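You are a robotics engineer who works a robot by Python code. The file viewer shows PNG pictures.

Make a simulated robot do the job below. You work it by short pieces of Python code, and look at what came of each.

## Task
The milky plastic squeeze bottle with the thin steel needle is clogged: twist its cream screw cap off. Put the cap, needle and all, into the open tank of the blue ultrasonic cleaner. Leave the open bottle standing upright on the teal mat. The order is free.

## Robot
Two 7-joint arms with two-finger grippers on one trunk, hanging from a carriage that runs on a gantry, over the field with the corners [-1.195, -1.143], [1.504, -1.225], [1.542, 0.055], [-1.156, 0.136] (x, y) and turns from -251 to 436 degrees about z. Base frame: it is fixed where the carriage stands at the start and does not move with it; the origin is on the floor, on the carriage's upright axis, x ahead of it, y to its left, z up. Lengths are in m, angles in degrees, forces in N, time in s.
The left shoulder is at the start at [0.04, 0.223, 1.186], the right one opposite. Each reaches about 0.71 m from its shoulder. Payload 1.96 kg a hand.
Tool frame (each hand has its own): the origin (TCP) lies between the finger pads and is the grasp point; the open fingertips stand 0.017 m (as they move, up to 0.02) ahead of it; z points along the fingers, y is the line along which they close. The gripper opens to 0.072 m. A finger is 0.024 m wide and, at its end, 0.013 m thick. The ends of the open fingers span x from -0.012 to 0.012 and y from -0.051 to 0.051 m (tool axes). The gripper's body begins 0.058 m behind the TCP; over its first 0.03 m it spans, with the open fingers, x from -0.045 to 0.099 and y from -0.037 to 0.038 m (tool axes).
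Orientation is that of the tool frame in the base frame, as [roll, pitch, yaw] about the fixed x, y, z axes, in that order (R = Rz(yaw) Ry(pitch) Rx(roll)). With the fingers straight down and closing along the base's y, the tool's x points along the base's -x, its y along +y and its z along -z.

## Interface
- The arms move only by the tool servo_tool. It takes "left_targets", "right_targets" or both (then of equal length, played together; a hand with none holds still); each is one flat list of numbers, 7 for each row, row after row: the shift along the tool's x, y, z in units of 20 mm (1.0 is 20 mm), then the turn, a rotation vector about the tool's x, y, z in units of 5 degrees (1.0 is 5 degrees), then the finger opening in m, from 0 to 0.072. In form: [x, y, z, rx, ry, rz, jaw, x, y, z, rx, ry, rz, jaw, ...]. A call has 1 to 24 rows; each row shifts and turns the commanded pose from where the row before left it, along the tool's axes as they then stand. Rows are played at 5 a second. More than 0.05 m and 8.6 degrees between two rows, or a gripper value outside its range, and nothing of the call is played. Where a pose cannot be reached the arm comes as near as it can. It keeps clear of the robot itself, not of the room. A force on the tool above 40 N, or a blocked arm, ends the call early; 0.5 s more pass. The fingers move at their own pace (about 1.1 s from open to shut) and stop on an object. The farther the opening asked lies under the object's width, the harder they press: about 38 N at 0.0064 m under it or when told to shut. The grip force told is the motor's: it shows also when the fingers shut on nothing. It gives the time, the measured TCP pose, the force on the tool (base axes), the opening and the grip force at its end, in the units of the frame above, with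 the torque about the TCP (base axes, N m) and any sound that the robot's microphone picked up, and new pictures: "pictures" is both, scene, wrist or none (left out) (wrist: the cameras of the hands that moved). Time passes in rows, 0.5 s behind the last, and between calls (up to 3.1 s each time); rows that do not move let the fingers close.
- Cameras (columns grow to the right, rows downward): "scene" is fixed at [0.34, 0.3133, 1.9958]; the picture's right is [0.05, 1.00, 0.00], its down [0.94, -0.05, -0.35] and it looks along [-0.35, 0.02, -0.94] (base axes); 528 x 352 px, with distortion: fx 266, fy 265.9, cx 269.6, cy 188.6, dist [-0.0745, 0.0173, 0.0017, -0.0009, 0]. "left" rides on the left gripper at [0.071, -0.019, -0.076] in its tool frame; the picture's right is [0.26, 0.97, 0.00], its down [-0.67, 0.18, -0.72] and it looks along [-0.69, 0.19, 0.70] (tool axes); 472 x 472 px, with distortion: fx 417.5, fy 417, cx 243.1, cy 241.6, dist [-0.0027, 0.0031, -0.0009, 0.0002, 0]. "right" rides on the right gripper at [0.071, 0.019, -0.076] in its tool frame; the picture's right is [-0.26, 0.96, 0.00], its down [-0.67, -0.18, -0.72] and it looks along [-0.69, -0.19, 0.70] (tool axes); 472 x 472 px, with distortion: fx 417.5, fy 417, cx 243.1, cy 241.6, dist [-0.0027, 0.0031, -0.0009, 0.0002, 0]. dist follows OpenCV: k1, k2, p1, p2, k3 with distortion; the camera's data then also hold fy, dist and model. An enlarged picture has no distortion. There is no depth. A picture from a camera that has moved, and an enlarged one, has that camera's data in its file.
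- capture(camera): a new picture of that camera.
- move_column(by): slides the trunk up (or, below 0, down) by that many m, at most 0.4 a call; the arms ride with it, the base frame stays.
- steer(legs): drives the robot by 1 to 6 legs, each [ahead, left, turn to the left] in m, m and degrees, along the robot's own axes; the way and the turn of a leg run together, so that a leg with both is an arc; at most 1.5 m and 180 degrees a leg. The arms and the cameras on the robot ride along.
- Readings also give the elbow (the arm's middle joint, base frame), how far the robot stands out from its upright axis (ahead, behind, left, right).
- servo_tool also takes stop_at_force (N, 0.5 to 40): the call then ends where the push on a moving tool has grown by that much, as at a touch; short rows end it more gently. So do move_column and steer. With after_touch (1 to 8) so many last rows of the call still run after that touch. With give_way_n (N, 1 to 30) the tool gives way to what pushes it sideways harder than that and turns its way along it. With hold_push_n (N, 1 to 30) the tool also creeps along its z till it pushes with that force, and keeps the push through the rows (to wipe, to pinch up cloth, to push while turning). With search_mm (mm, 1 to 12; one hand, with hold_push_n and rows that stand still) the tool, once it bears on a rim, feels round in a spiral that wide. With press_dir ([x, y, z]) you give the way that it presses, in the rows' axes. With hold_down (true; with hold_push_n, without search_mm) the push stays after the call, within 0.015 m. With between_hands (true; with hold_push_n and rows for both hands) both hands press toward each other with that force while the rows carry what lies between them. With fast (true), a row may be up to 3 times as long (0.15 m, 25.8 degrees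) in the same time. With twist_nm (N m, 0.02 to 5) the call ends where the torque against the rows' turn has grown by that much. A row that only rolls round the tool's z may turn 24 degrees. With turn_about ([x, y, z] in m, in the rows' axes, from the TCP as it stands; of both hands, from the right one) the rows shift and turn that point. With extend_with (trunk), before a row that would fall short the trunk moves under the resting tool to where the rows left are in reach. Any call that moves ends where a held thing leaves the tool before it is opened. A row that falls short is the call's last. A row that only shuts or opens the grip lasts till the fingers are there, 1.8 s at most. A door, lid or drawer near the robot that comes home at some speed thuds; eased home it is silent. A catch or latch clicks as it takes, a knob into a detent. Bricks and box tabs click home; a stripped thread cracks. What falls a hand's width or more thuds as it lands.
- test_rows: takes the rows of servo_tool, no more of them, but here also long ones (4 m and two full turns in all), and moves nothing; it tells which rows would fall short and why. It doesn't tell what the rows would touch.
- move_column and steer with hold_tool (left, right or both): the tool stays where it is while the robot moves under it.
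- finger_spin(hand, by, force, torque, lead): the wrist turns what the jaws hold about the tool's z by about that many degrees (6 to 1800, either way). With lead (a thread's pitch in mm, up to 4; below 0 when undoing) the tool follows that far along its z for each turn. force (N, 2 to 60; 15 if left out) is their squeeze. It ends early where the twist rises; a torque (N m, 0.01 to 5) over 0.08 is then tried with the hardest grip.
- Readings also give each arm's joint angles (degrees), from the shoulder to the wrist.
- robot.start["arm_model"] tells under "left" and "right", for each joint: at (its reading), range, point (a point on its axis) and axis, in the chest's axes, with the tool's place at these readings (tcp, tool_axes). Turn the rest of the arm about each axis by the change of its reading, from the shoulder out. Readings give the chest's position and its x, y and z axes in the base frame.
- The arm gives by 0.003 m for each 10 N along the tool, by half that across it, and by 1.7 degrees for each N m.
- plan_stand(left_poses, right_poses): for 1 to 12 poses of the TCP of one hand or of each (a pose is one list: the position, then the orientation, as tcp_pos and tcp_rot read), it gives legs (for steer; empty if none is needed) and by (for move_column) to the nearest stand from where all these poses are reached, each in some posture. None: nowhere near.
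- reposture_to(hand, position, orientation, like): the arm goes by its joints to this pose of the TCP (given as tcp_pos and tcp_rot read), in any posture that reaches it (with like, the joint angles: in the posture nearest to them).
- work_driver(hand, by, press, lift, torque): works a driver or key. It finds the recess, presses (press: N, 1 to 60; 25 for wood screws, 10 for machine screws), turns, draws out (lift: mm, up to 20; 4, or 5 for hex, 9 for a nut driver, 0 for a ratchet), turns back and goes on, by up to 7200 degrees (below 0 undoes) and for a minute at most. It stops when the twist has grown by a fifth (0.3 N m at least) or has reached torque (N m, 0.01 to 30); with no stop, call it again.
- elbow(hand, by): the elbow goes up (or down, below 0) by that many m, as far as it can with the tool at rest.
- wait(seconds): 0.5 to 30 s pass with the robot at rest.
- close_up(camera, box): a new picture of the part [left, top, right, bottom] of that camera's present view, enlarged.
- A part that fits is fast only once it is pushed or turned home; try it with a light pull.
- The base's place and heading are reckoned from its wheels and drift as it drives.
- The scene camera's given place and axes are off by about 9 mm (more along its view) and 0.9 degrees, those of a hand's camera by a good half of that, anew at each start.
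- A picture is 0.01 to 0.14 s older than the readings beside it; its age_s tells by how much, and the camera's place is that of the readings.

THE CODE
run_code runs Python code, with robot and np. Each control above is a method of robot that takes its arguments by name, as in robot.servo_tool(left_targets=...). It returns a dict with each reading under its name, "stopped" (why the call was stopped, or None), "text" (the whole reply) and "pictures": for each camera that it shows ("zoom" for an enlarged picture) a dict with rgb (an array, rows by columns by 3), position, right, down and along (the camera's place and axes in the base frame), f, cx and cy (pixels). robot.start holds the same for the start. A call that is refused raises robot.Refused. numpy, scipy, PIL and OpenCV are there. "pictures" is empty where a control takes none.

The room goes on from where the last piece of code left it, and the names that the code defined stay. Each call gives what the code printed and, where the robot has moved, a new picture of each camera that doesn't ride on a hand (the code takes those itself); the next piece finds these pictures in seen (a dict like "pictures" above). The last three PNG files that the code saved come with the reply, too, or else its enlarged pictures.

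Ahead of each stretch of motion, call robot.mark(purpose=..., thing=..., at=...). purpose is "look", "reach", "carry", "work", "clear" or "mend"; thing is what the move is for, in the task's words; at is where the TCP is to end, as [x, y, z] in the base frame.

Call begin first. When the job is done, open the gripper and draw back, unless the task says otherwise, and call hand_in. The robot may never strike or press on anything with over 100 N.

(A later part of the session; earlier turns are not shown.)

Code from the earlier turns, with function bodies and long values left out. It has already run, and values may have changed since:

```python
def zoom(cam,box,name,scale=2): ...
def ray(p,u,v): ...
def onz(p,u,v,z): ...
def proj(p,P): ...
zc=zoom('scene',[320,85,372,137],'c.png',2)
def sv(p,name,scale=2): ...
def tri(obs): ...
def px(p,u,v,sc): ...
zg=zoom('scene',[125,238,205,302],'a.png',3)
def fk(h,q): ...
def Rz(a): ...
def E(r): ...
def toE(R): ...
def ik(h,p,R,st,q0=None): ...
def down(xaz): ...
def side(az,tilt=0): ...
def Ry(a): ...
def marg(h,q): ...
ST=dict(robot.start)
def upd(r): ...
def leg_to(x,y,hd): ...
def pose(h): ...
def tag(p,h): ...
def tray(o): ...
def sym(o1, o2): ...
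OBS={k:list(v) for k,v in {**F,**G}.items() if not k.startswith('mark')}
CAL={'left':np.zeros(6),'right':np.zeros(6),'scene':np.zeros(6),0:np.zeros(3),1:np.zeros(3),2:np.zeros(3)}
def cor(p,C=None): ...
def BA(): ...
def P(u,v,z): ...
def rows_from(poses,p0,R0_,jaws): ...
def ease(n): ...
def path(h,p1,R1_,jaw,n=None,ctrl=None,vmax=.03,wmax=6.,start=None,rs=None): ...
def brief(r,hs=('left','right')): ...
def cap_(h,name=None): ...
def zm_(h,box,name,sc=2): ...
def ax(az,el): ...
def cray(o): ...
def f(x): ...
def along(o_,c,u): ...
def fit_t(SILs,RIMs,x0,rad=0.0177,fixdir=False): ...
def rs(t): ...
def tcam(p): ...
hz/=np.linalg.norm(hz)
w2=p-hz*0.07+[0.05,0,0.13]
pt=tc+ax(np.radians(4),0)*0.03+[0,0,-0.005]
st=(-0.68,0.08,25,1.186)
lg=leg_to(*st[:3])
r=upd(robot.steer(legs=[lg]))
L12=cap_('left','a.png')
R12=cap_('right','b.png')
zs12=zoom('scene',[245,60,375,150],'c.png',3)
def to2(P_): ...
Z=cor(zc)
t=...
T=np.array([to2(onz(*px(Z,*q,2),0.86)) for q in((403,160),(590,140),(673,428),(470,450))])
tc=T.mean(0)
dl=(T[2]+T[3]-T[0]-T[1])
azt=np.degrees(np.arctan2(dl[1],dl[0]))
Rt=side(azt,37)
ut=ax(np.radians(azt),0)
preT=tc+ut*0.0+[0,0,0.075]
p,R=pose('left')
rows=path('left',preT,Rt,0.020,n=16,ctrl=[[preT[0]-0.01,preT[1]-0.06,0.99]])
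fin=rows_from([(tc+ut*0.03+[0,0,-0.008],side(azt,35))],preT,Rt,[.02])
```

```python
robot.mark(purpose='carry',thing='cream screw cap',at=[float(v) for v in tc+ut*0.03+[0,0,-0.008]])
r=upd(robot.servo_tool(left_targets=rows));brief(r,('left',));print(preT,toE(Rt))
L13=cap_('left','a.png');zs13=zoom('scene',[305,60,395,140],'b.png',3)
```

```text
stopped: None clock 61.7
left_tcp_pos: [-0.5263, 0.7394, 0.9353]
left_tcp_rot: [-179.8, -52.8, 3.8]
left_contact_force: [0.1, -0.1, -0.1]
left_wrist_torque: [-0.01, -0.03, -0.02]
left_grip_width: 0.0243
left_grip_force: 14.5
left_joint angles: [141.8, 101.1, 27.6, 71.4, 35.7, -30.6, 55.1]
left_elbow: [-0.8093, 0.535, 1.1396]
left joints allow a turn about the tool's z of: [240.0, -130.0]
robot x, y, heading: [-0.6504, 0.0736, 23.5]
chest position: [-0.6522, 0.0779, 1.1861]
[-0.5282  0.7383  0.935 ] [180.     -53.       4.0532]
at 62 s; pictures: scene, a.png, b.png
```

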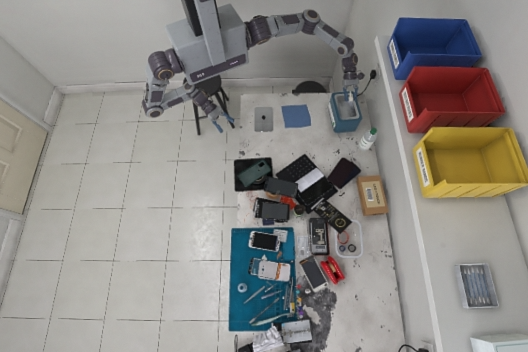

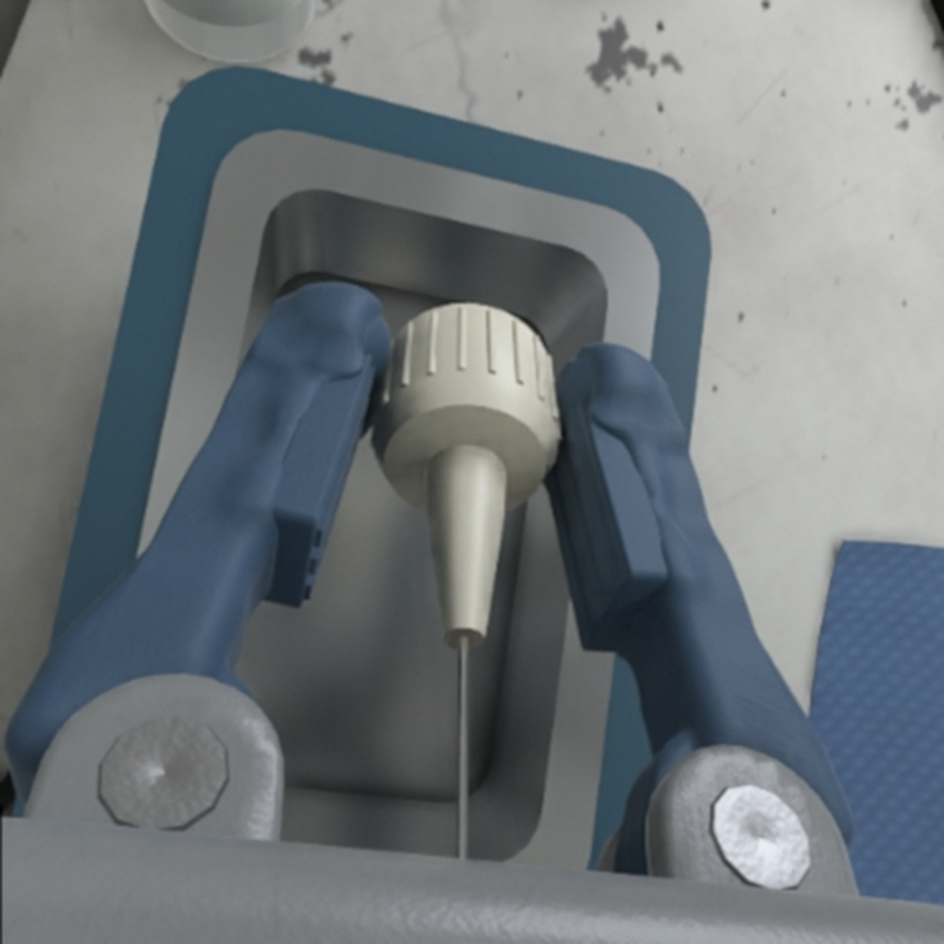

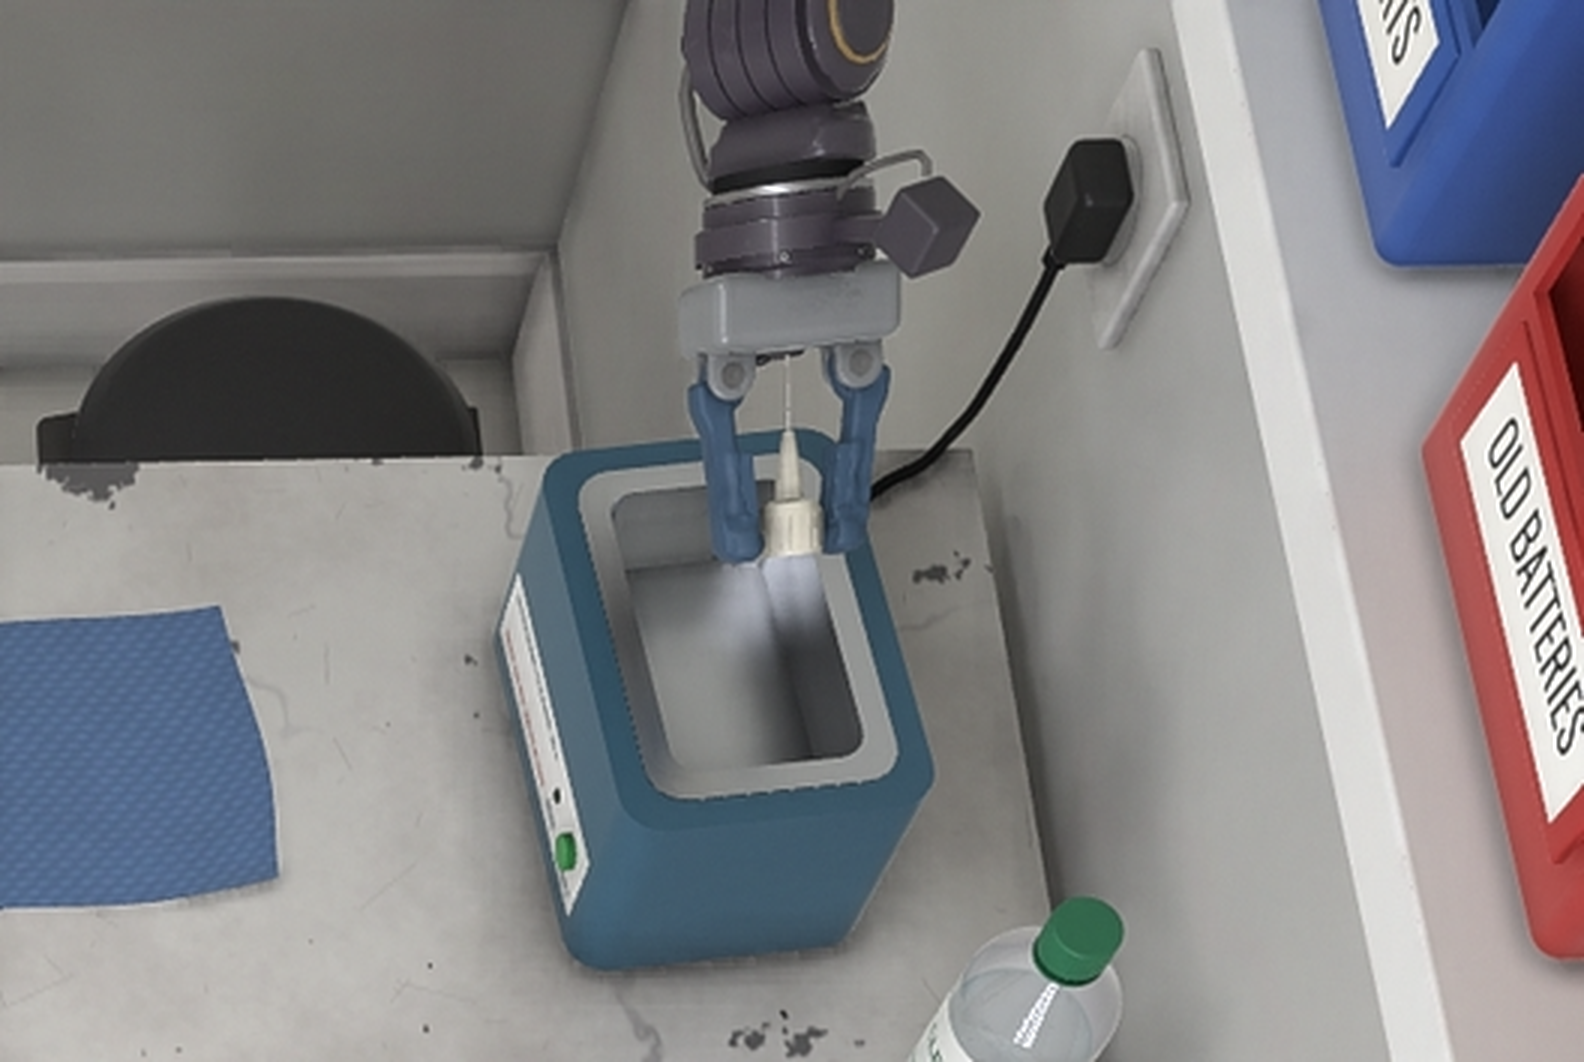

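```python
OBS['cl1'].append(px(L13,842,541,2))
OBS['k1']=[px(L13,272,181,2),px(zc,673,428,2)]
OBS['k2']=[px(L13,610,256,2),px(zc,470,450,2)]
OBS['k3']=[px(L13,537,865,2),px(zc,403,160,2)]
OBS['t5']=[px(L13,741,317,2),px(zs13,430,965,3)] if False else [px(L13,660,107,2),px(zs13,426,1028,3)]
OBS.pop('t5')
import io,contextlib
with contextlib.redirect_stdout(io.StringIO()) as o_: PT=BA()
print(o_.getvalue().split('\n')[0],CAL[2])
K=np.array([to2(PT[k]) for k in('k1','k2','k3')]);print(K,to2(PT['cl1']))
zr_=K[:,2].mean()
KL=np.array([to2(onz(*px(cor(L13),*q,2),zr_)) for q in((272,181),(610,256),(537,865))]);print(KL)
tc=(KL[0]+KL[2])/2;d=KL[1]-KL[2];print('centre',tc,'az',np.degrees(np.arctan2(d[1],d[0])),np.linalg.norm(d),np.linalg.norm(KL[0]-KL[1]))
for zf in(0.795,0.805,0.815):
    print(zf,[to2(onz(*px(cor(L13),*q,2),zf))-tc for q in((487,803),(283,263))],to2(onz(*px(cor(zc),562,230,2),zf))-tc)
print('tcp',pose('left')[0],cor(L13)['position'])
# gripper underside box, from the start pictures
tp=np.array(robot.start['right_tcp_pos'])
for n,(a,b) in dict(top=((675,965),(850,960)),low=((750,950),(925,945))).items():
    for zz in np.arange(0.05,0.15,0.02):
        A1=onz(*px(cor(zg),*a,3),tp[2]+zz);B1=onz(*px(cor(zg),*b,3),tp[2]+zz);print(n,round(zz,2),(A1+B1)/2-tp)
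```

```text
cost 19.447089705021213 351 [-0.0034 -0.0007 -0.0043]
[[-0.4623  0.7843  0.8601]
 [-0.4559  0.7045  0.8602]
 [-0.5934  0.6945  0.8636]] [-0.4871  0.5597  0.7516]
[[-0.4629  0.7839  0.8613]
 [-0.4561  0.7054  0.8613]
 [-0.5943  0.6935  0.8613]]
centre [-0.5286  0.7387  0.8613] az 4.926016847070448 0.13871864586721183 0.07882687446456178
0.795 [array([-0.0691, -0.0491, -0.0663]), array([ 0.072 ,  0.0464, -0.0663])] [-0.0802  0.0415 -0.0663]
0.805 [array([-0.067 , -0.0465, -0.0563]), array([ 0.0685,  0.0452, -0.0563])] [-0.0724  0.0376 -0.0563]
0.815 [array([-0.0649, -0.0438, -0.0463]), array([ 0.0649,  0.044 , -0.0463])] [-0.0646  0.0338 -0.0463]
tcp [-0.5263  0.7394  0.9353] [-0.5451  0.7568  1.0422]
top 0.05 [ 0.0455 -0.0144  0.05  ]
top 0.07 [ 0.045  -0.0065  0.07  ]
top 0.09 [0.0445 0.0014 0.09  ]
top 0.11 [0.044  0.0092 0.11  ]
top 0.13 [0.0435 0.0171 0.13  ]
low 0.05 [ 0.0436 -0.0011  0.05  ]
low 0.07 [0.0432 0.0064 0.07  ]
low 0.09 [0.0427 0.014  0.09  ]
low 0.11 [0.0423 0.0215 0.11  ]
low 0.13 [0.0418 0.0291 0.13  ]
at 62 s; pictures: none, as the robot has not moved
```

```python
azt=4.5;ut=ax(np.radians(azt),0)
pf=tc+ut*0.030+[0,0,-0.011];Rf=side(azt,35)
p,R=pose('left')
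rows=path('left',pf,Rf,0.020,n=14,ctrl=[pf-ut*0.006+[0,0,0.04]])
t=robot.test_rows(left_targets=rows)['text'];print(t,pf)
if t.startswith('every'):
    robot.mark(purpose='carry',thing='cream screw cap',at=[float(v) for v in pf])
    r=upd(robot.servo_tool(left_targets=rows,stop_at_force=4));brief(r,('left',))
    L14=cap_('left','a.png');zs14=zoom('scene',[315,80,385,135],'b.png',3)
```

```text
every row is in reach [-0.4987  0.741   0.8503]
stopped: None clock 66.1
left_tcp_pos: [-0.4973, 0.7402, 0.8504]
left_tcp_rot: [179.7, -55.0, 4.8]
left_contact_force: [-0.2, -0.3, 0.5]
left_wrist_torque: [0.02, -0.01, 0.0]
left_grip_width: 0.0243
left_grip_force: 14.8
left_joint angles: [66.1, 71.3, 41.5, 48.9, -42.9, -29.4, 109.7]
left_elbow: [-0.7229, 0.5515, 1.1247]
left joints allow a turn about the tool's z of: [320.0, -80.0]
robot x, y, heading: [-0.6504, 0.0736, 23.5]
chest position: [-0.6511, 0.0761, 1.1822]
at 66 s; pictures: scene, a.png, b.png
```

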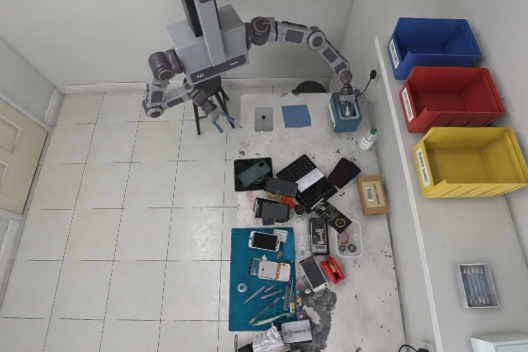

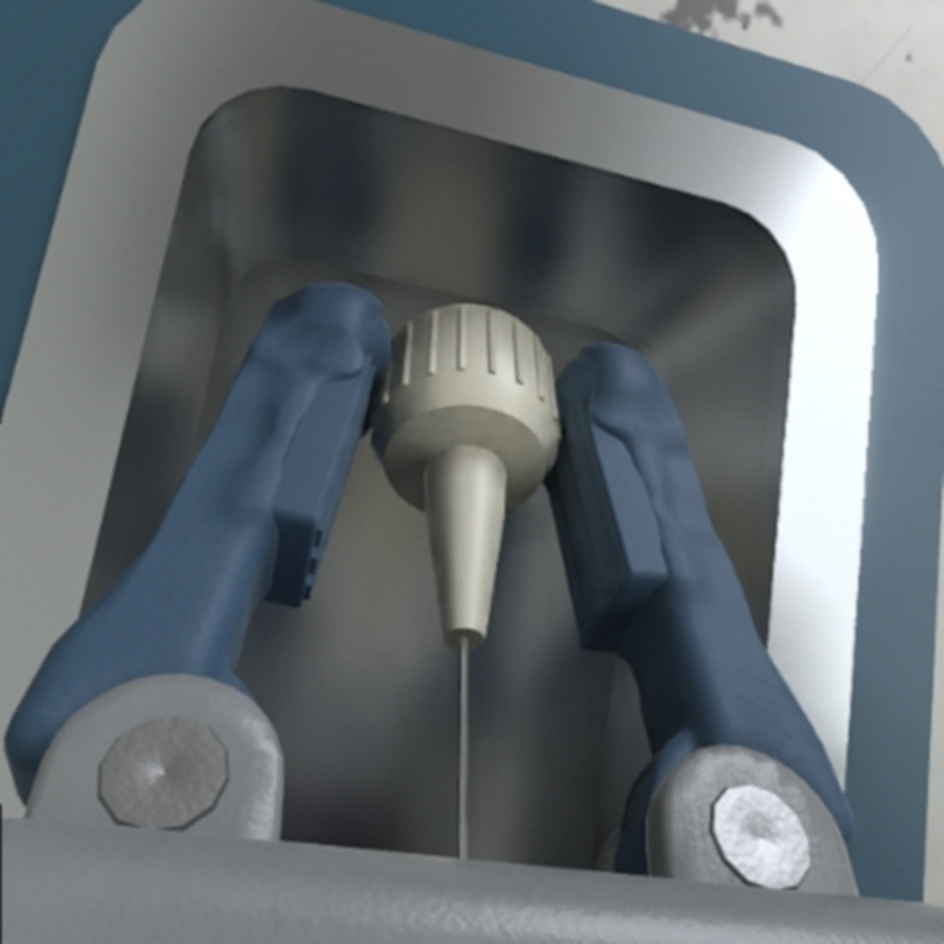

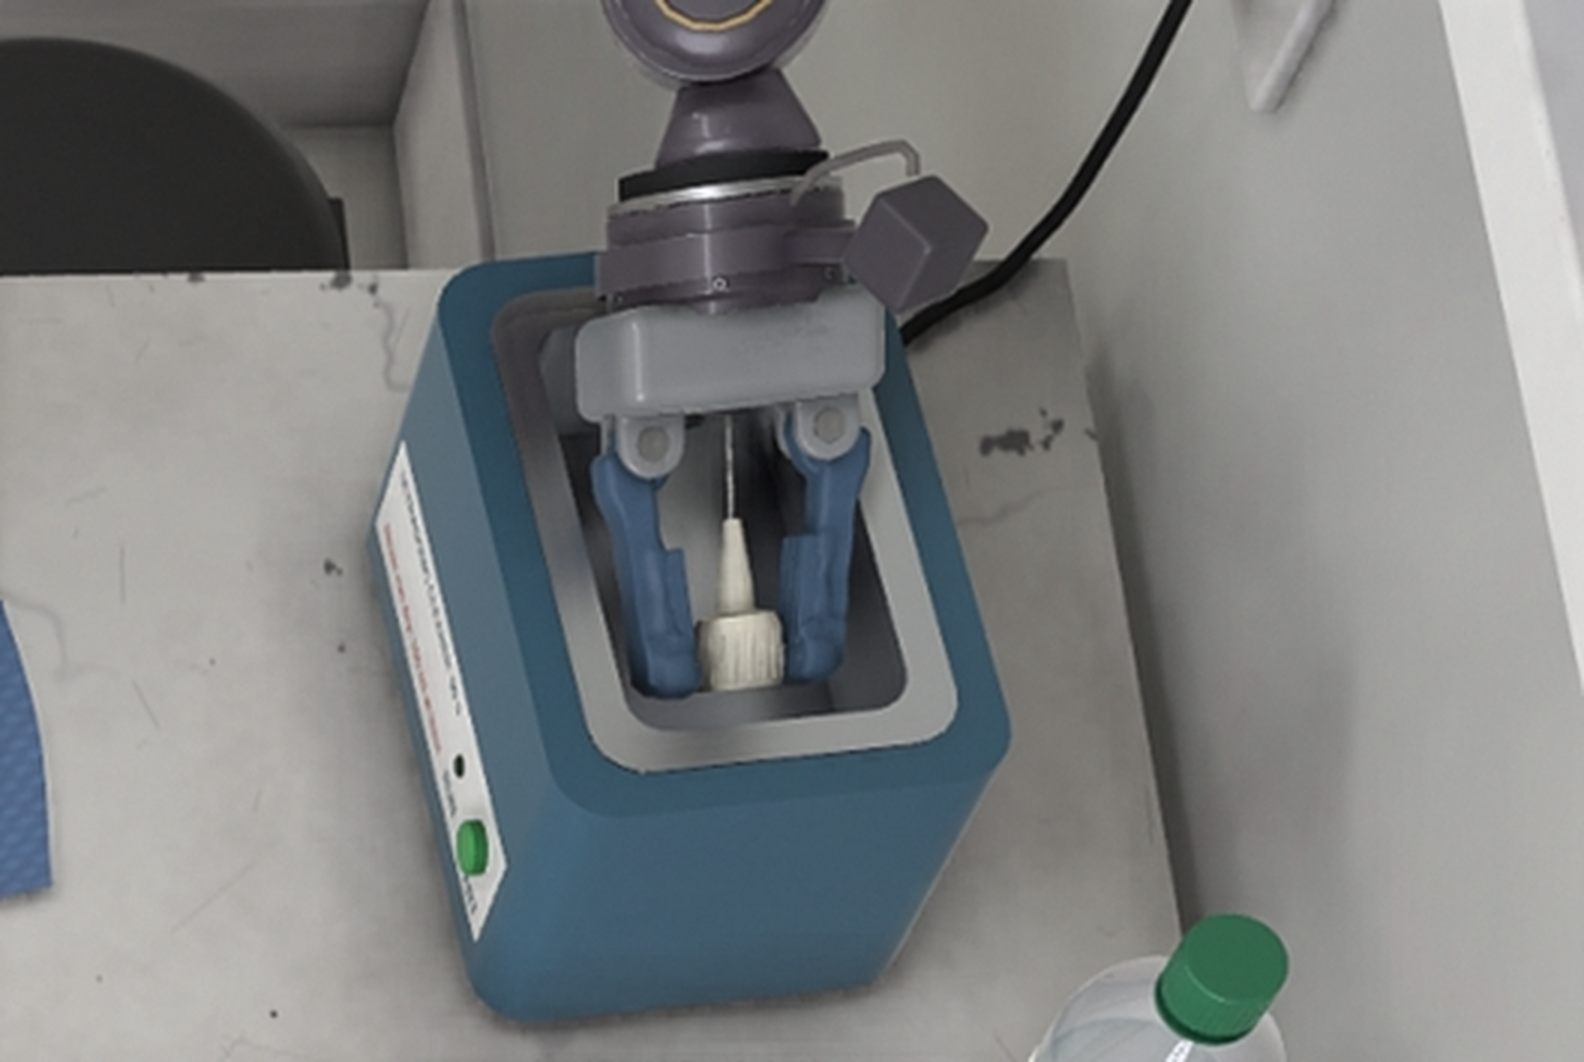

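```python
robot.mark(purpose='clear',thing='cream screw cap',at=[float(v) for v in pf])
r=upd(robot.servo_tool(left_targets=[0,0,0,0,0,0,0.036]));brief(r,('left',))
L15=cap_('left','a.png');zs15=zoom('scene',[315,80,385,135],'b.png',2)
```

```text
stopped: None clock 66.9
left_tcp_pos: [-0.4975, 0.7403, 0.8502]
left_tcp_rot: [179.7, -55.0, 4.8]
left_contact_force: [-0.1, 0.8, -0.5]
left_mean force: [-0.11, 0.13, 0.21]
left_wrist_torque: [-0.02, 0.04, -0.03]
left_grip_width: 0.0361
left_grip_force: 0.0
left_joint angles: [66.1, 71.3, 41.5, 48.9, -42.9, -29.4, 109.7]
left_elbow: [-0.7229, 0.5515, 1.1247]
left joints allow a turn about the tool's z of: [320.0, -80.0]
robot x, y, heading: [-0.6504, 0.0736, 23.5]
chest position: [-0.6511, 0.0761, 1.1822]
at 67 s; pictures: scene, a.png, b.png
```

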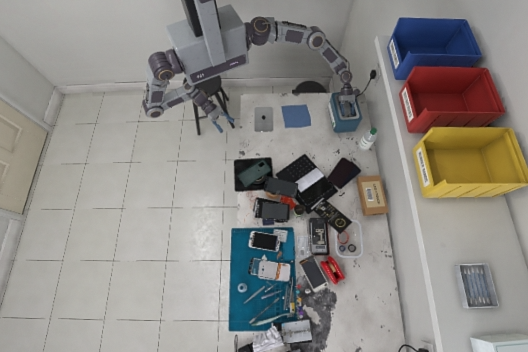

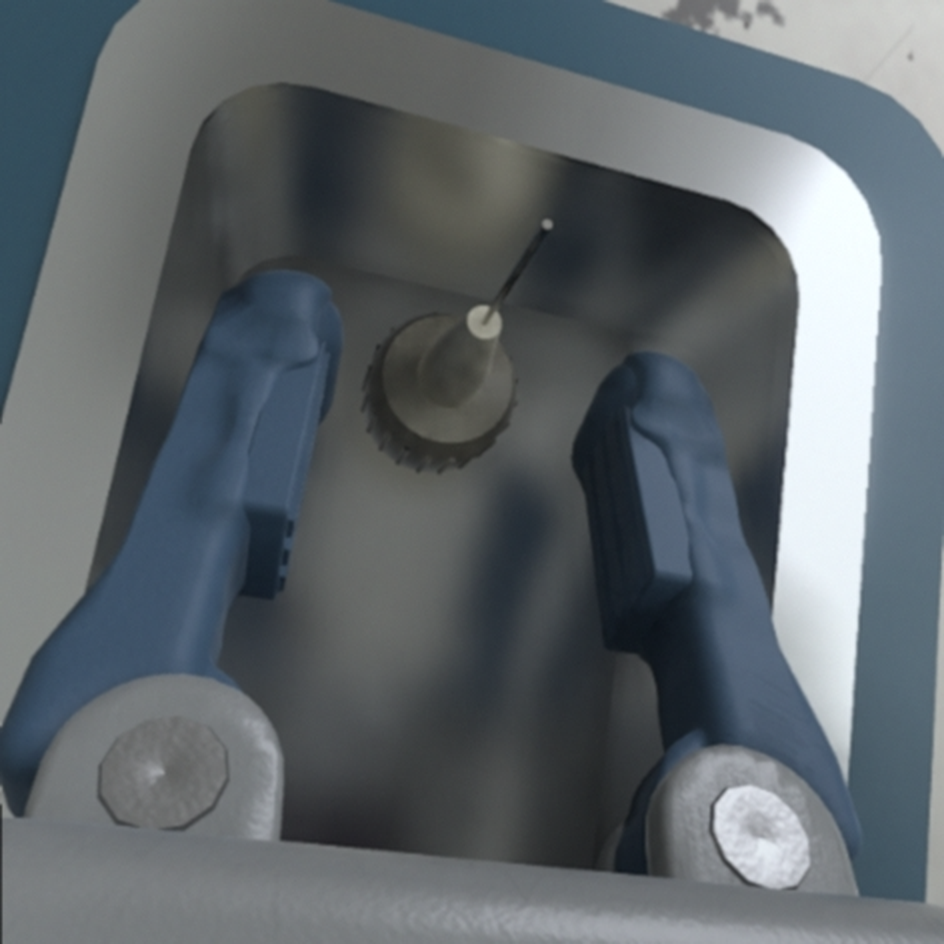

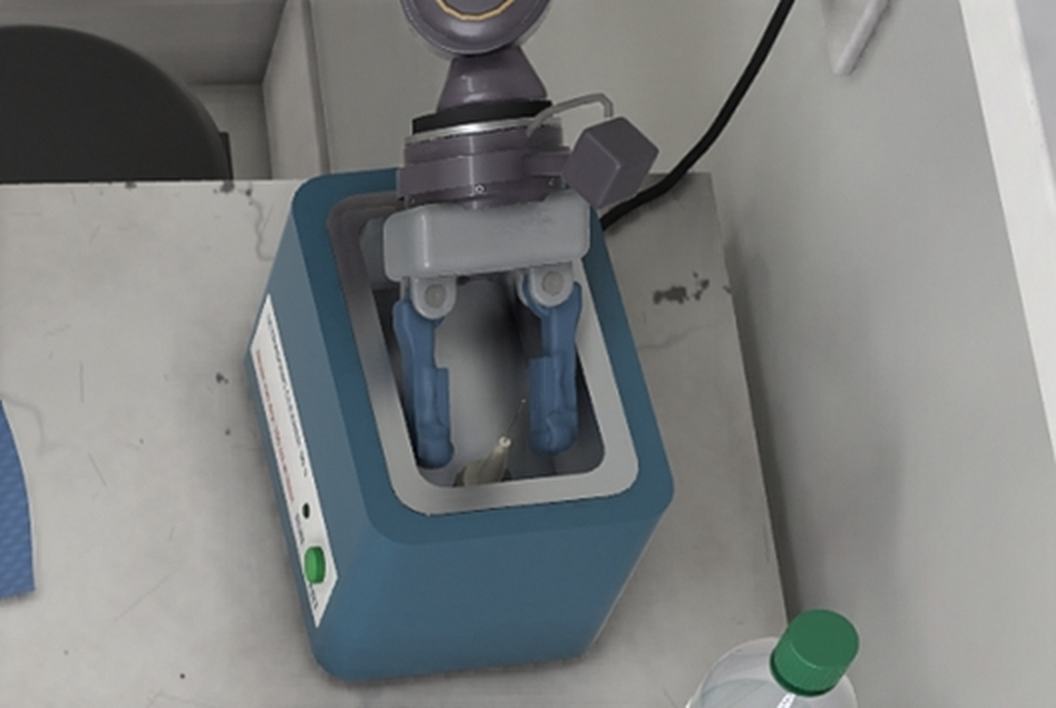

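```python
zs16=zoom('scene',[335,102,357,120],'b.png',2)
for n,a,b in(('tip',(547,225),(523,401)),('cone',(484,322),(505,441)),('k1',(210,66),(613,467)),('k2',(802,227),(413,489))):
    X,e=tri([px(cor(L15),*a,2),px(cor(zs15),*b,2)]);print(n,to2(X),to2(X)-tc,e)
```

```text
tip [-0.4803  0.7435  0.885 ] [0.0484 0.0048 0.0238] [0.0, 0.0]
cone [-0.4805  0.7435  0.8577] [ 0.0481  0.0049 -0.0036] [0.0, 0.0]
k1 [-0.4617  0.7837  0.8628] [0.067  0.045  0.0015] [0.0008, 0.0008]
k2 [-0.4556  0.7022  0.8606] [ 0.073  -0.0364 -0.0007] [0.0018, 0.0018]
at 67 s; pictures: b.png
```

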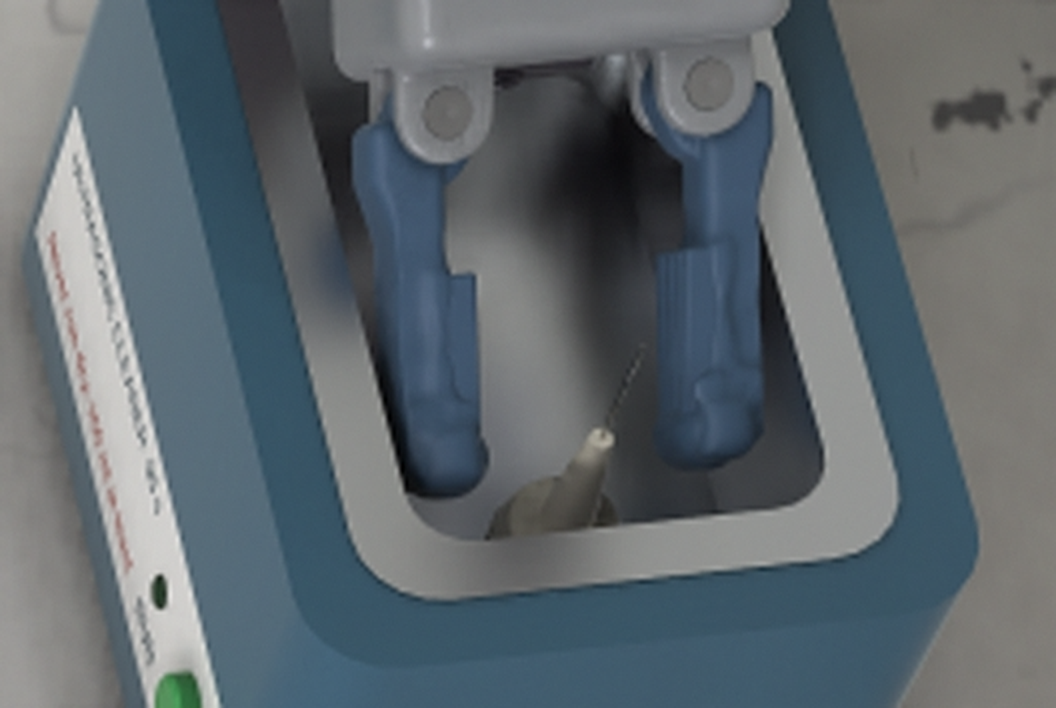

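```python
p,R=pose('left')
T15=tcam(L15)
# cone top in the tool frame, at its triangulated range
Xc,_=tri([px(cor(L15),484,322,2),px(cor(zs15),505,441,2)]);rng=np.linalg.norm(Xc-cor(L15)['position'])
o,d=ray(*px(T15,484,322,2));ct_=o+d*rng;print(ct_,R@ct_)
cone=p+R@ct_;zfl=cone[2]-0.0465;print(cone,zfl)
gt=np.array([0,0,0.009])
g0=cone.copy();g0[2]=zfl+0.0345
pgr=g0-R@gt;print('shift',pgr-p)
def lay(phi,back,p_,R_,n=16,clear=0.004):
    g0_=p_+R_@gt;ps=[]
    gend=tc+ut*back
    for t in ease(n):
        f=phi*t;Rk=R_@Ry(f)
        g=g0_+(gend-g0_)*t
        fr=np.radians(f)
        g[2]=g0_[2]-0.0345+0.0345*np.cos(fr)+0.013*np.sin(fr)+clear*t+0.010*np.sin(np.pi*t**0.6)
        ps.append((g-Rk@gt,Rk))
    return ps
print((R@Ry(75))[:,2])
for phi,back in((75,-0.008),(75,-0.018),(70,-0.018),(66,-0.018)):
    ps=[(pgr,R)]+lay(phi,back,pgr,R)
    print(phi,back,ps[-1][0],robot.test_rows(left_targets=rows_from(ps,p,R,[0.036]+[0.003]*16))['text'])
```

```text
[ 0.0165 -0.0016  0.0108] [0.0181 0.0031 0.0073]
[-0.4794  0.7434  0.8575] 0.810983890800192
shift [0.0108 0.0025 0.0004]
[0.7635 0.0628 0.6428]
75 -0.008 [-0.5435  0.7375  0.8307] left hand would fall short: row 9, 10, 11, 12, 13, 14, 15, 16, 17 (row 9: joint 3 at its end (1 is at the shoulder); short by 0.003 m and 4.0 degrees; the last pose is in reach with the trunk moved by -0.25 m; with extend_with the robot looks for a place from which the rows are in reach)
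75 -0.018 [-0.5535  0.7367  0.8307] left hand would fall short: row 9, 10, 11, 12, 13, 14, 15, 16, 17 (row 9: joint 3 at its end (1 is at the shoulder); short by 0.004 m and 4.0 degrees; the last pose is in reach with the trunk moved by -0.25 m; with extend_with the robot looks for a place from which the rows are in reach)
70 -0.018 [-0.5539  0.7367  0.8338] left hand would fall short: row 10, 11, 12, 13, 14, 15, 16, 17 (row 10: joint 3, 4 at its end (1 is at the shoulder); short by 0.006 m and 5.0 degrees; the last pose is in reach with the trunk moved by -0.2 m; with extend_with the robot looks for a place from which the rows are in reach)
66 -0.018 [-0.5543  0.7366  0.8363] left hand would fall short: row 10, 11, 12, 13, 14, 15, 16, 17 (row 10: joint 3, 4 at its end (1 is at the shoulder); short by 0.005 m and 5.0 degrees; the last pose is in reach with the trunk moved by -0.2 m; with extend_with the robot looks for a place from which the rows are in reach)
at 67 s; pictures: scene
```

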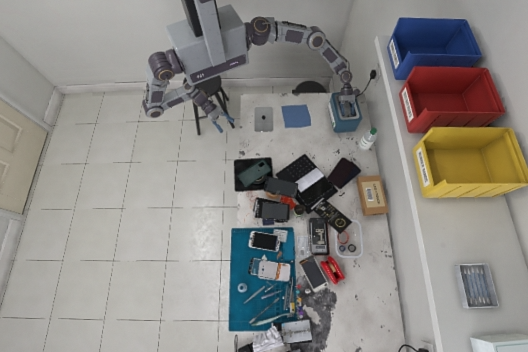

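```python
def lay(phi,back,p_,R_,n=16,clear=0.004):
    g0_=p_+R_@gt;ps=[]
    gend=tc+ut*back
    for t in ease(n):
        f=phi*t;Rk=R_@Ry(-f)
        g=g0_+(gend-g0_)*t
        fr=np.radians(f)
        g[2]=g0_[2]-0.0345+0.0345*np.cos(fr)+0.013*np.sin(fr)+clear*t+0.010*np.sin(np.pi*t**0.6)
        ps.append((g-Rk@gt,Rk))
    return ps
print((R@Ry(-75))[:,2],'needle',R@Ry(-75)@R.T@[0,0,1])
for phi,back in((75,-0.008),(75,-0.018),(70,-0.018),(66,-0.018)):
    ps=[(pgr,R)]+lay(phi,back,pgr,R)
    print(phi,back,ps[-1][0],robot.test_rows(left_targets=rows_from(ps,p,R,[0.036]+[0.003]*16))['text'])
pe,Re=lay(75,-0.012,pgr,R)[-1]
for st in((-0.651,0.076,23.5,1.182),(-0.651,0.076,23.5,1.12),(-0.56,0.10,23.5,1.182),(-0.52,0.10,15,1.182)):
    for pp,RR in((pgr,R),(pe,Re)):
        q,e,pts=ik('left',pp,RR,st,ST['left_joint angles']);print(st,q.round(),round(e,3))
```

```text
[-0.3407 -0.03   -0.9397] needle [0.963  0.0745 0.2588]
75 -0.008 [-0.5336  0.7383  0.8449] every row is in reach
75 -0.018 [-0.5435  0.7375  0.8449] every row is in reach
70 -0.018 [-0.5443  0.7375  0.8477] every row is in reach
66 -0.018 [-0.5449  0.7374  0.8497] every row is in reach
(-0.651, 0.076, 23.5, 1.182) [ 62.  72.  55.  50. -33. -33. 102.] 0.0
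(-0.651, 0.076, 23.5, 1.182) [ 84.  35.  -9.  29.  10. -67. 117.] 0.0
(-0.651, 0.076, 23.5, 1.12) [ 91.  85.  48.  68.  -6. -34.  84.] 0.0
(-0.651, 0.076, 23.5, 1.12) [101.  34. -14.  44.  20. -66. 107.] 0.0
(-0.56, 0.1, 23.5, 1.182) [ 60.  85.  48.  62. -43. -32.  99.] 0.0
(-0.56, 0.1, 23.5, 1.182) [ 91.  30. -52.  58. -48. -38. 153.] 0.003
(-0.52, 0.1, 15, 1.182) [-14.  79.  93.  39. -77. -23. 124.] 0.001
(-0.52, 0.1, 15, 1.182) [ 83.  39. -65.  64. -60. -22. 153.] 0.001
at 67 s; pictures: scene
```

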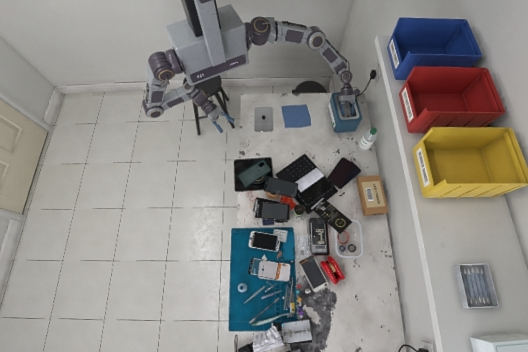

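```python
pgr2=pgr+[0,0,0.0005]
robot.mark(purpose='mend',thing='cream screw cap',at=[float(v) for v in pgr2])
rows=path('left',pgr2,R,0.022,n=3)+[0,0,0,0,0,0,0.002]
r=upd(robot.servo_tool(left_targets=rows));brief(r,('left',))
L16=cap_('left','a.png');zs17=zoom('scene',[325,90,370,124],'b.png',2)
```

```text
stopped: None clock 69.1
left_tcp_pos: [-0.4887, 0.7428, 0.8518]
left_tcp_rot: [179.7, -55.0, 4.9]
left_contact_force: [-0.9, 0.4, -0.3]
left_wrist_torque: [0.01, 0.0, -0.01]
left_grip_width: 0.0076
left_grip_force: 31.2
left_joint angles: [65.0, 69.4, 43.2, 46.4, -42.2, -29.9, 110.8]
left_elbow: [-0.7136, 0.5524, 1.1172]
left joints allow a turn about the tool's z of: [310.0, -120.0]
robot x, y, heading: [-0.6504, 0.0736, 23.5]
chest position: [-0.6511, 0.0761, 1.1822]
at 69 s; pictures: scene, a.png, b.png
```

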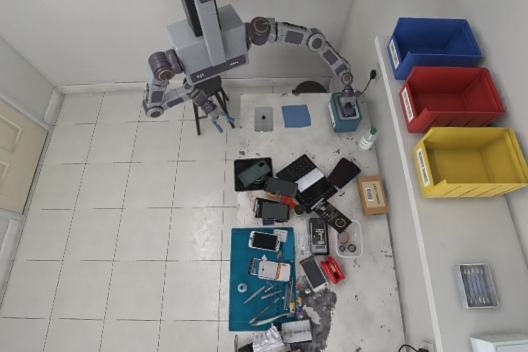

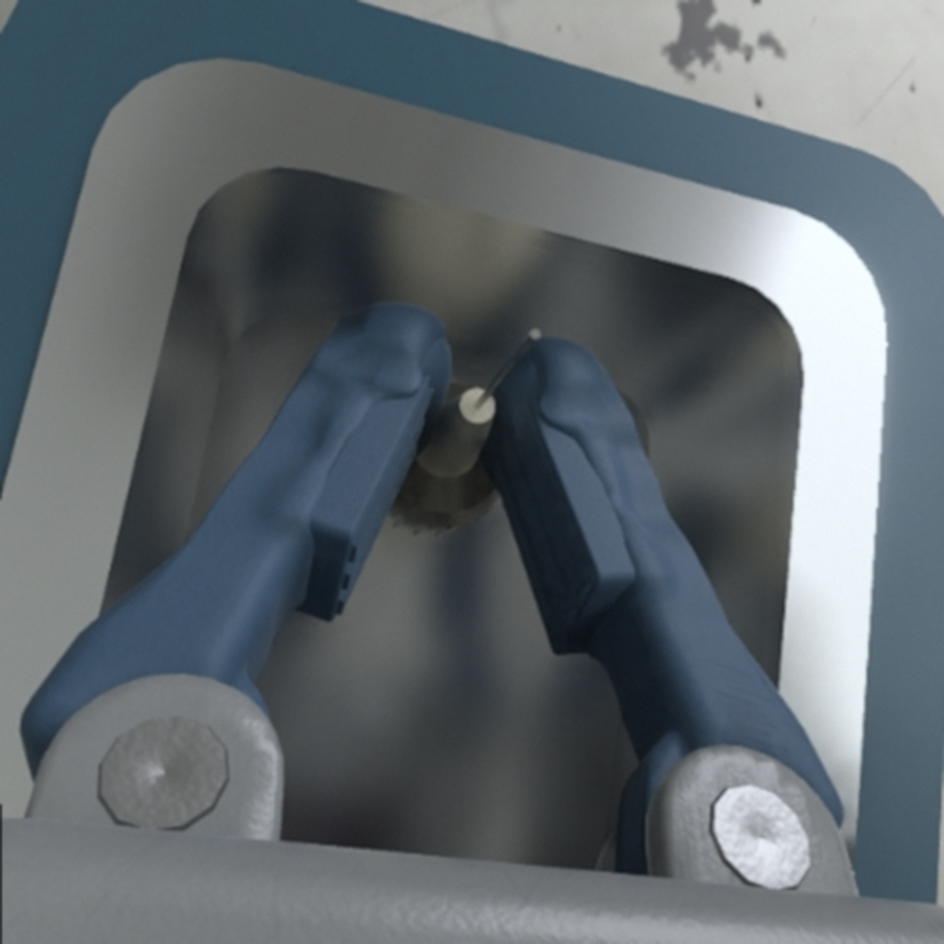

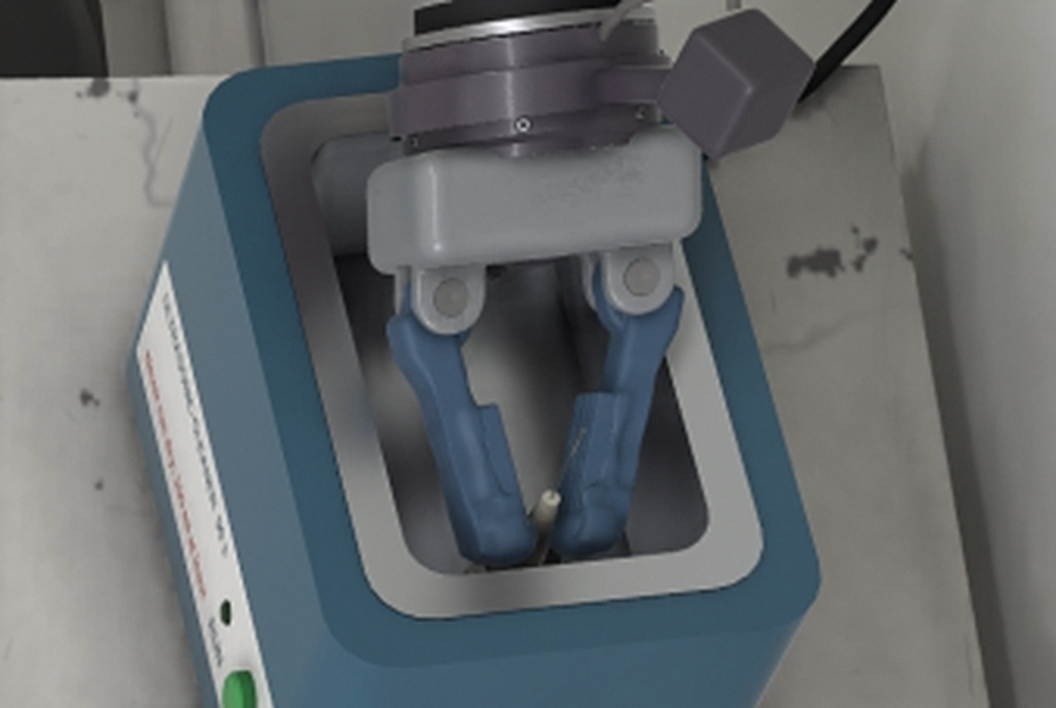

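```python
p,R=pose('left')
ps=lay(77,-0.008,p,R,n=18,clear=0.0015)
rows=rows_from(ps,p,R,[0.002]*18)
t=robot.test_rows(left_targets=rows)['text'];print(t,ps[-1][0],toE(ps[-1][1]))
if t.startswith('every'):
    robot.mark(purpose='mend',thing='cream screw cap',at=[float(v) for v in ps[-1][0]])
    r=upd(robot.servo_tool(left_targets=rows,stop_at_force=5));brief(r,('left',))
    L17=cap_('left','a.png');zs18=zoom('scene',[315,80,385,135],'b.png',2)
```

```text
every row is in reach [-0.5333  0.7383  0.8424] [179.8144  21.9995   4.5847]
stopped: None clock 73.3
left_tcp_pos: [-0.5327, 0.7382, 0.8426]
left_tcp_rot: [180.0, 22.0, 4.6]
left_contact_force: [0.1, -0.4, 0.8]
left_wrist_torque: [0.0, 0.04, 0.01]
left_grip_width: 0.0072
left_grip_force: 35.2
left_joint angles: [72.2, 35.1, -6.7, 11.7, 3.3, -76.8, 124.0]
left_elbow: [-0.5859, 0.515, 1.097]
left joints allow a turn about the tool's z of: [300.0, -50.0]
robot x, y, heading: [-0.6504, 0.0736, 23.5]
chest position: [-0.6525, 0.0775, 1.1865]
at 73 s; pictures: scene, a.png, b.png
```

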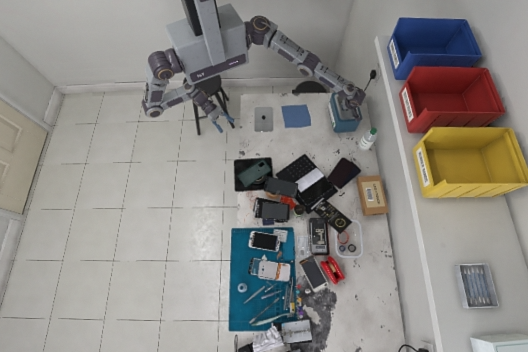

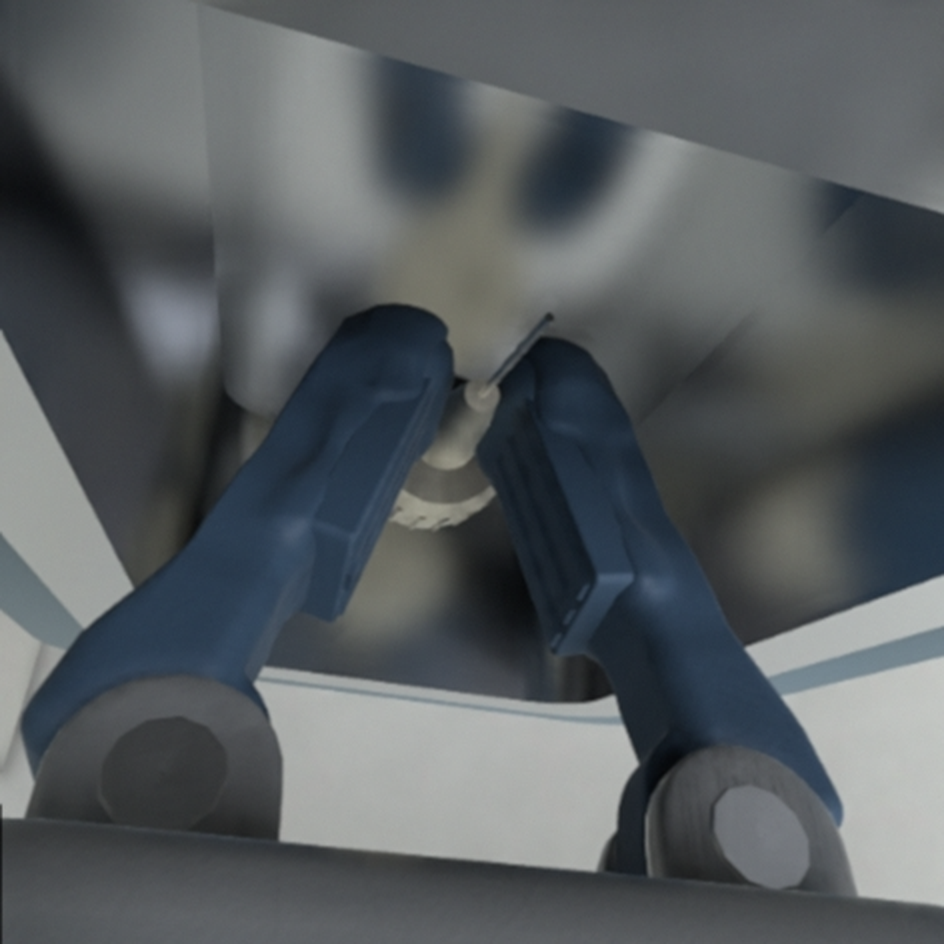

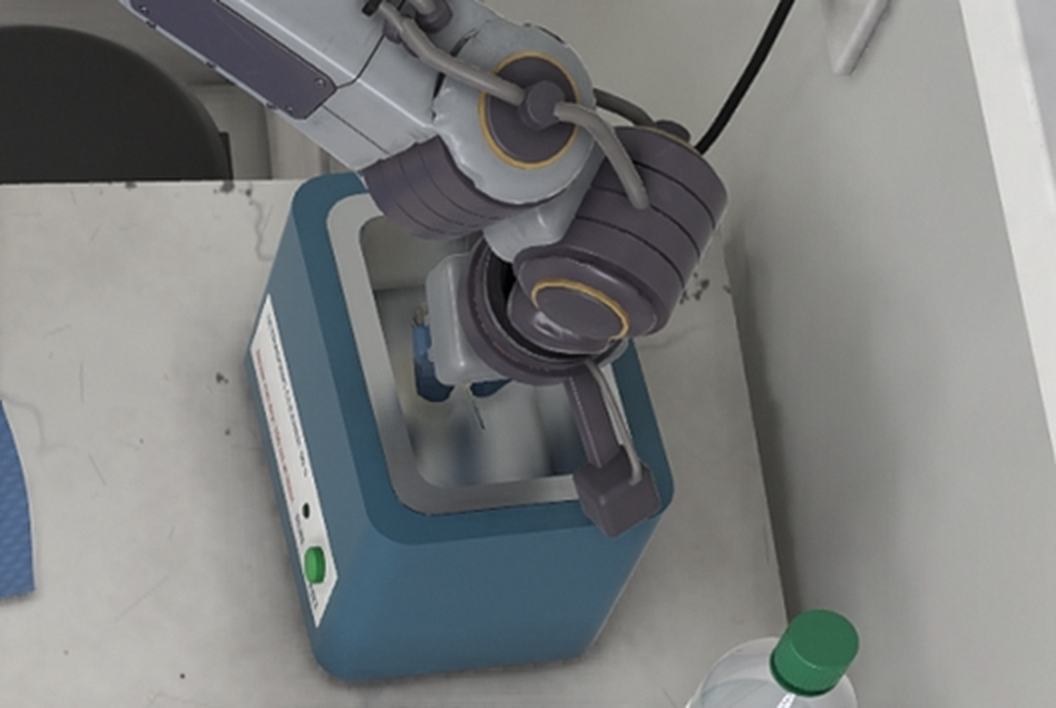

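```python
robot.mark(purpose='clear',thing='cream screw cap',at=[-0.53,0.58,1.0])
r=upd(robot.servo_tool(left_targets=[0,0,0,0,0,0,0.030]));brief(r,('left',))
L18=cap_('left','a.png')
```

```text
stopped: None clock 74.3
left_tcp_pos: [-0.5328, 0.7381, 0.8424]
left_tcp_rot: [-179.9, 22.0, 4.6]
left_contact_force: [-0.2, -0.9, 0.5]
left_mean force: [-0.2, -0.14, 0.15]
left_wrist_torque: [0.0, 0.04, 0.03]
left_grip_width: 0.0298
left_grip_force: 0.1
left_joint angles: [72.2, 35.0, -6.8, 11.8, 3.3, -76.8, 124.1]
left_elbow: [-0.5859, 0.515, 1.097]
left joints allow a turn about the tool's z of: [300.0, -50.0]
robot x, y, heading: [-0.6504, 0.0736, 23.5]
chest position: [-0.6525, 0.0775, 1.1864]
at 74 s; pictures: scene, a.png
```

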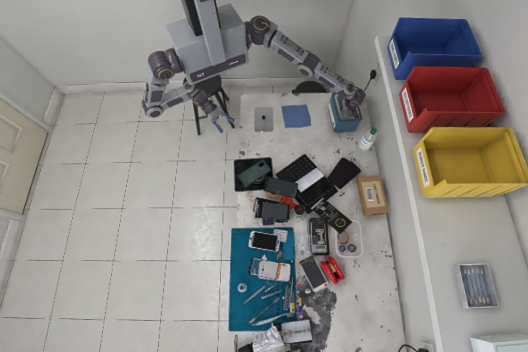

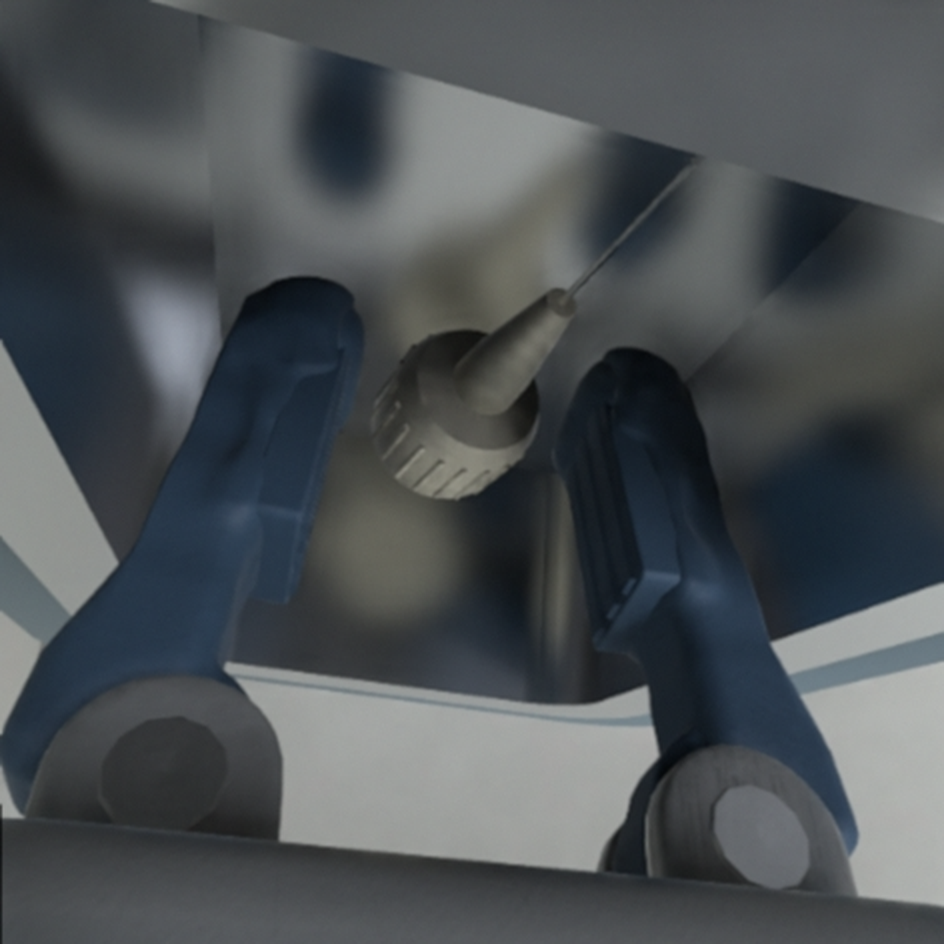

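```python
p,R=pose('left')
w=np.array([-0.53,0.58,1.0])
rows=path('left',w,down(4.6),0.030,n=16,ctrl=[p+[0,0,0.06],p+[0,0,0.11],p+[0,-0.02,0.155]])
a=np.array(rows).reshape(-1,7);a[8:,6]=0.072;rows=[float(v) for v in a.ravel()]
t=robot.test_rows(left_targets=rows)['text'];print(t)
if t.startswith('every'):
    r=upd(robot.servo_tool(left_targets=rows));brief(r)
    zoom('scene',[320,85,372,137],'a.png',2);zoom('scene',[222,255,312,335],'b.png',2)
    sN=robot.capture(camera='scene')['pictures']['scene'];sv(sN,'c.png',3)
```

```text
every row is in reach
stopped: None clock 78.1
left_tcp_pos: [-0.5297, 0.5823, 1.0018]
left_tcp_rot: [-179.9, 0.0, 4.4]
left_contact_force: [-0.3, 0.4, -0.2]
left_wrist_torque: [0.0, -0.01, 0.0]
left_grip_width: 0.0717
left_grip_force: 0.2
left_joint angles: [152.6, 17.3, -31.1, 115.3, -0.7, -32.7, 126.2]
left_elbow: [-0.6189, 0.4325, 1.3892]
right_tcp_pos: [-0.4083, 0.111, 0.9151]
right_tcp_rot: [-179.6, -69.9, 44.9]
right_contact_force: [0.3, -0.7, 0.1]
right_wrist_torque: [0.03, 0.0, 0.0]
right_grip_width: 0.0614
right_grip_force: 0.1
right_joint angles: [-7.2, 35.4, 91.9, 138.7, -71.0, 19.1, -15.2]
right_elbow: [-0.5028, -0.2375, 0.9544]
left joints allow a turn about the tool's z of: [320.0, -50.0]
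robot x, y, heading: [-0.6504, 0.0736, 23.5]
chest position: [-0.6518, 0.0771, 1.1828]
at 78 s; pictures: scene, a.png, b.png, c.png
```

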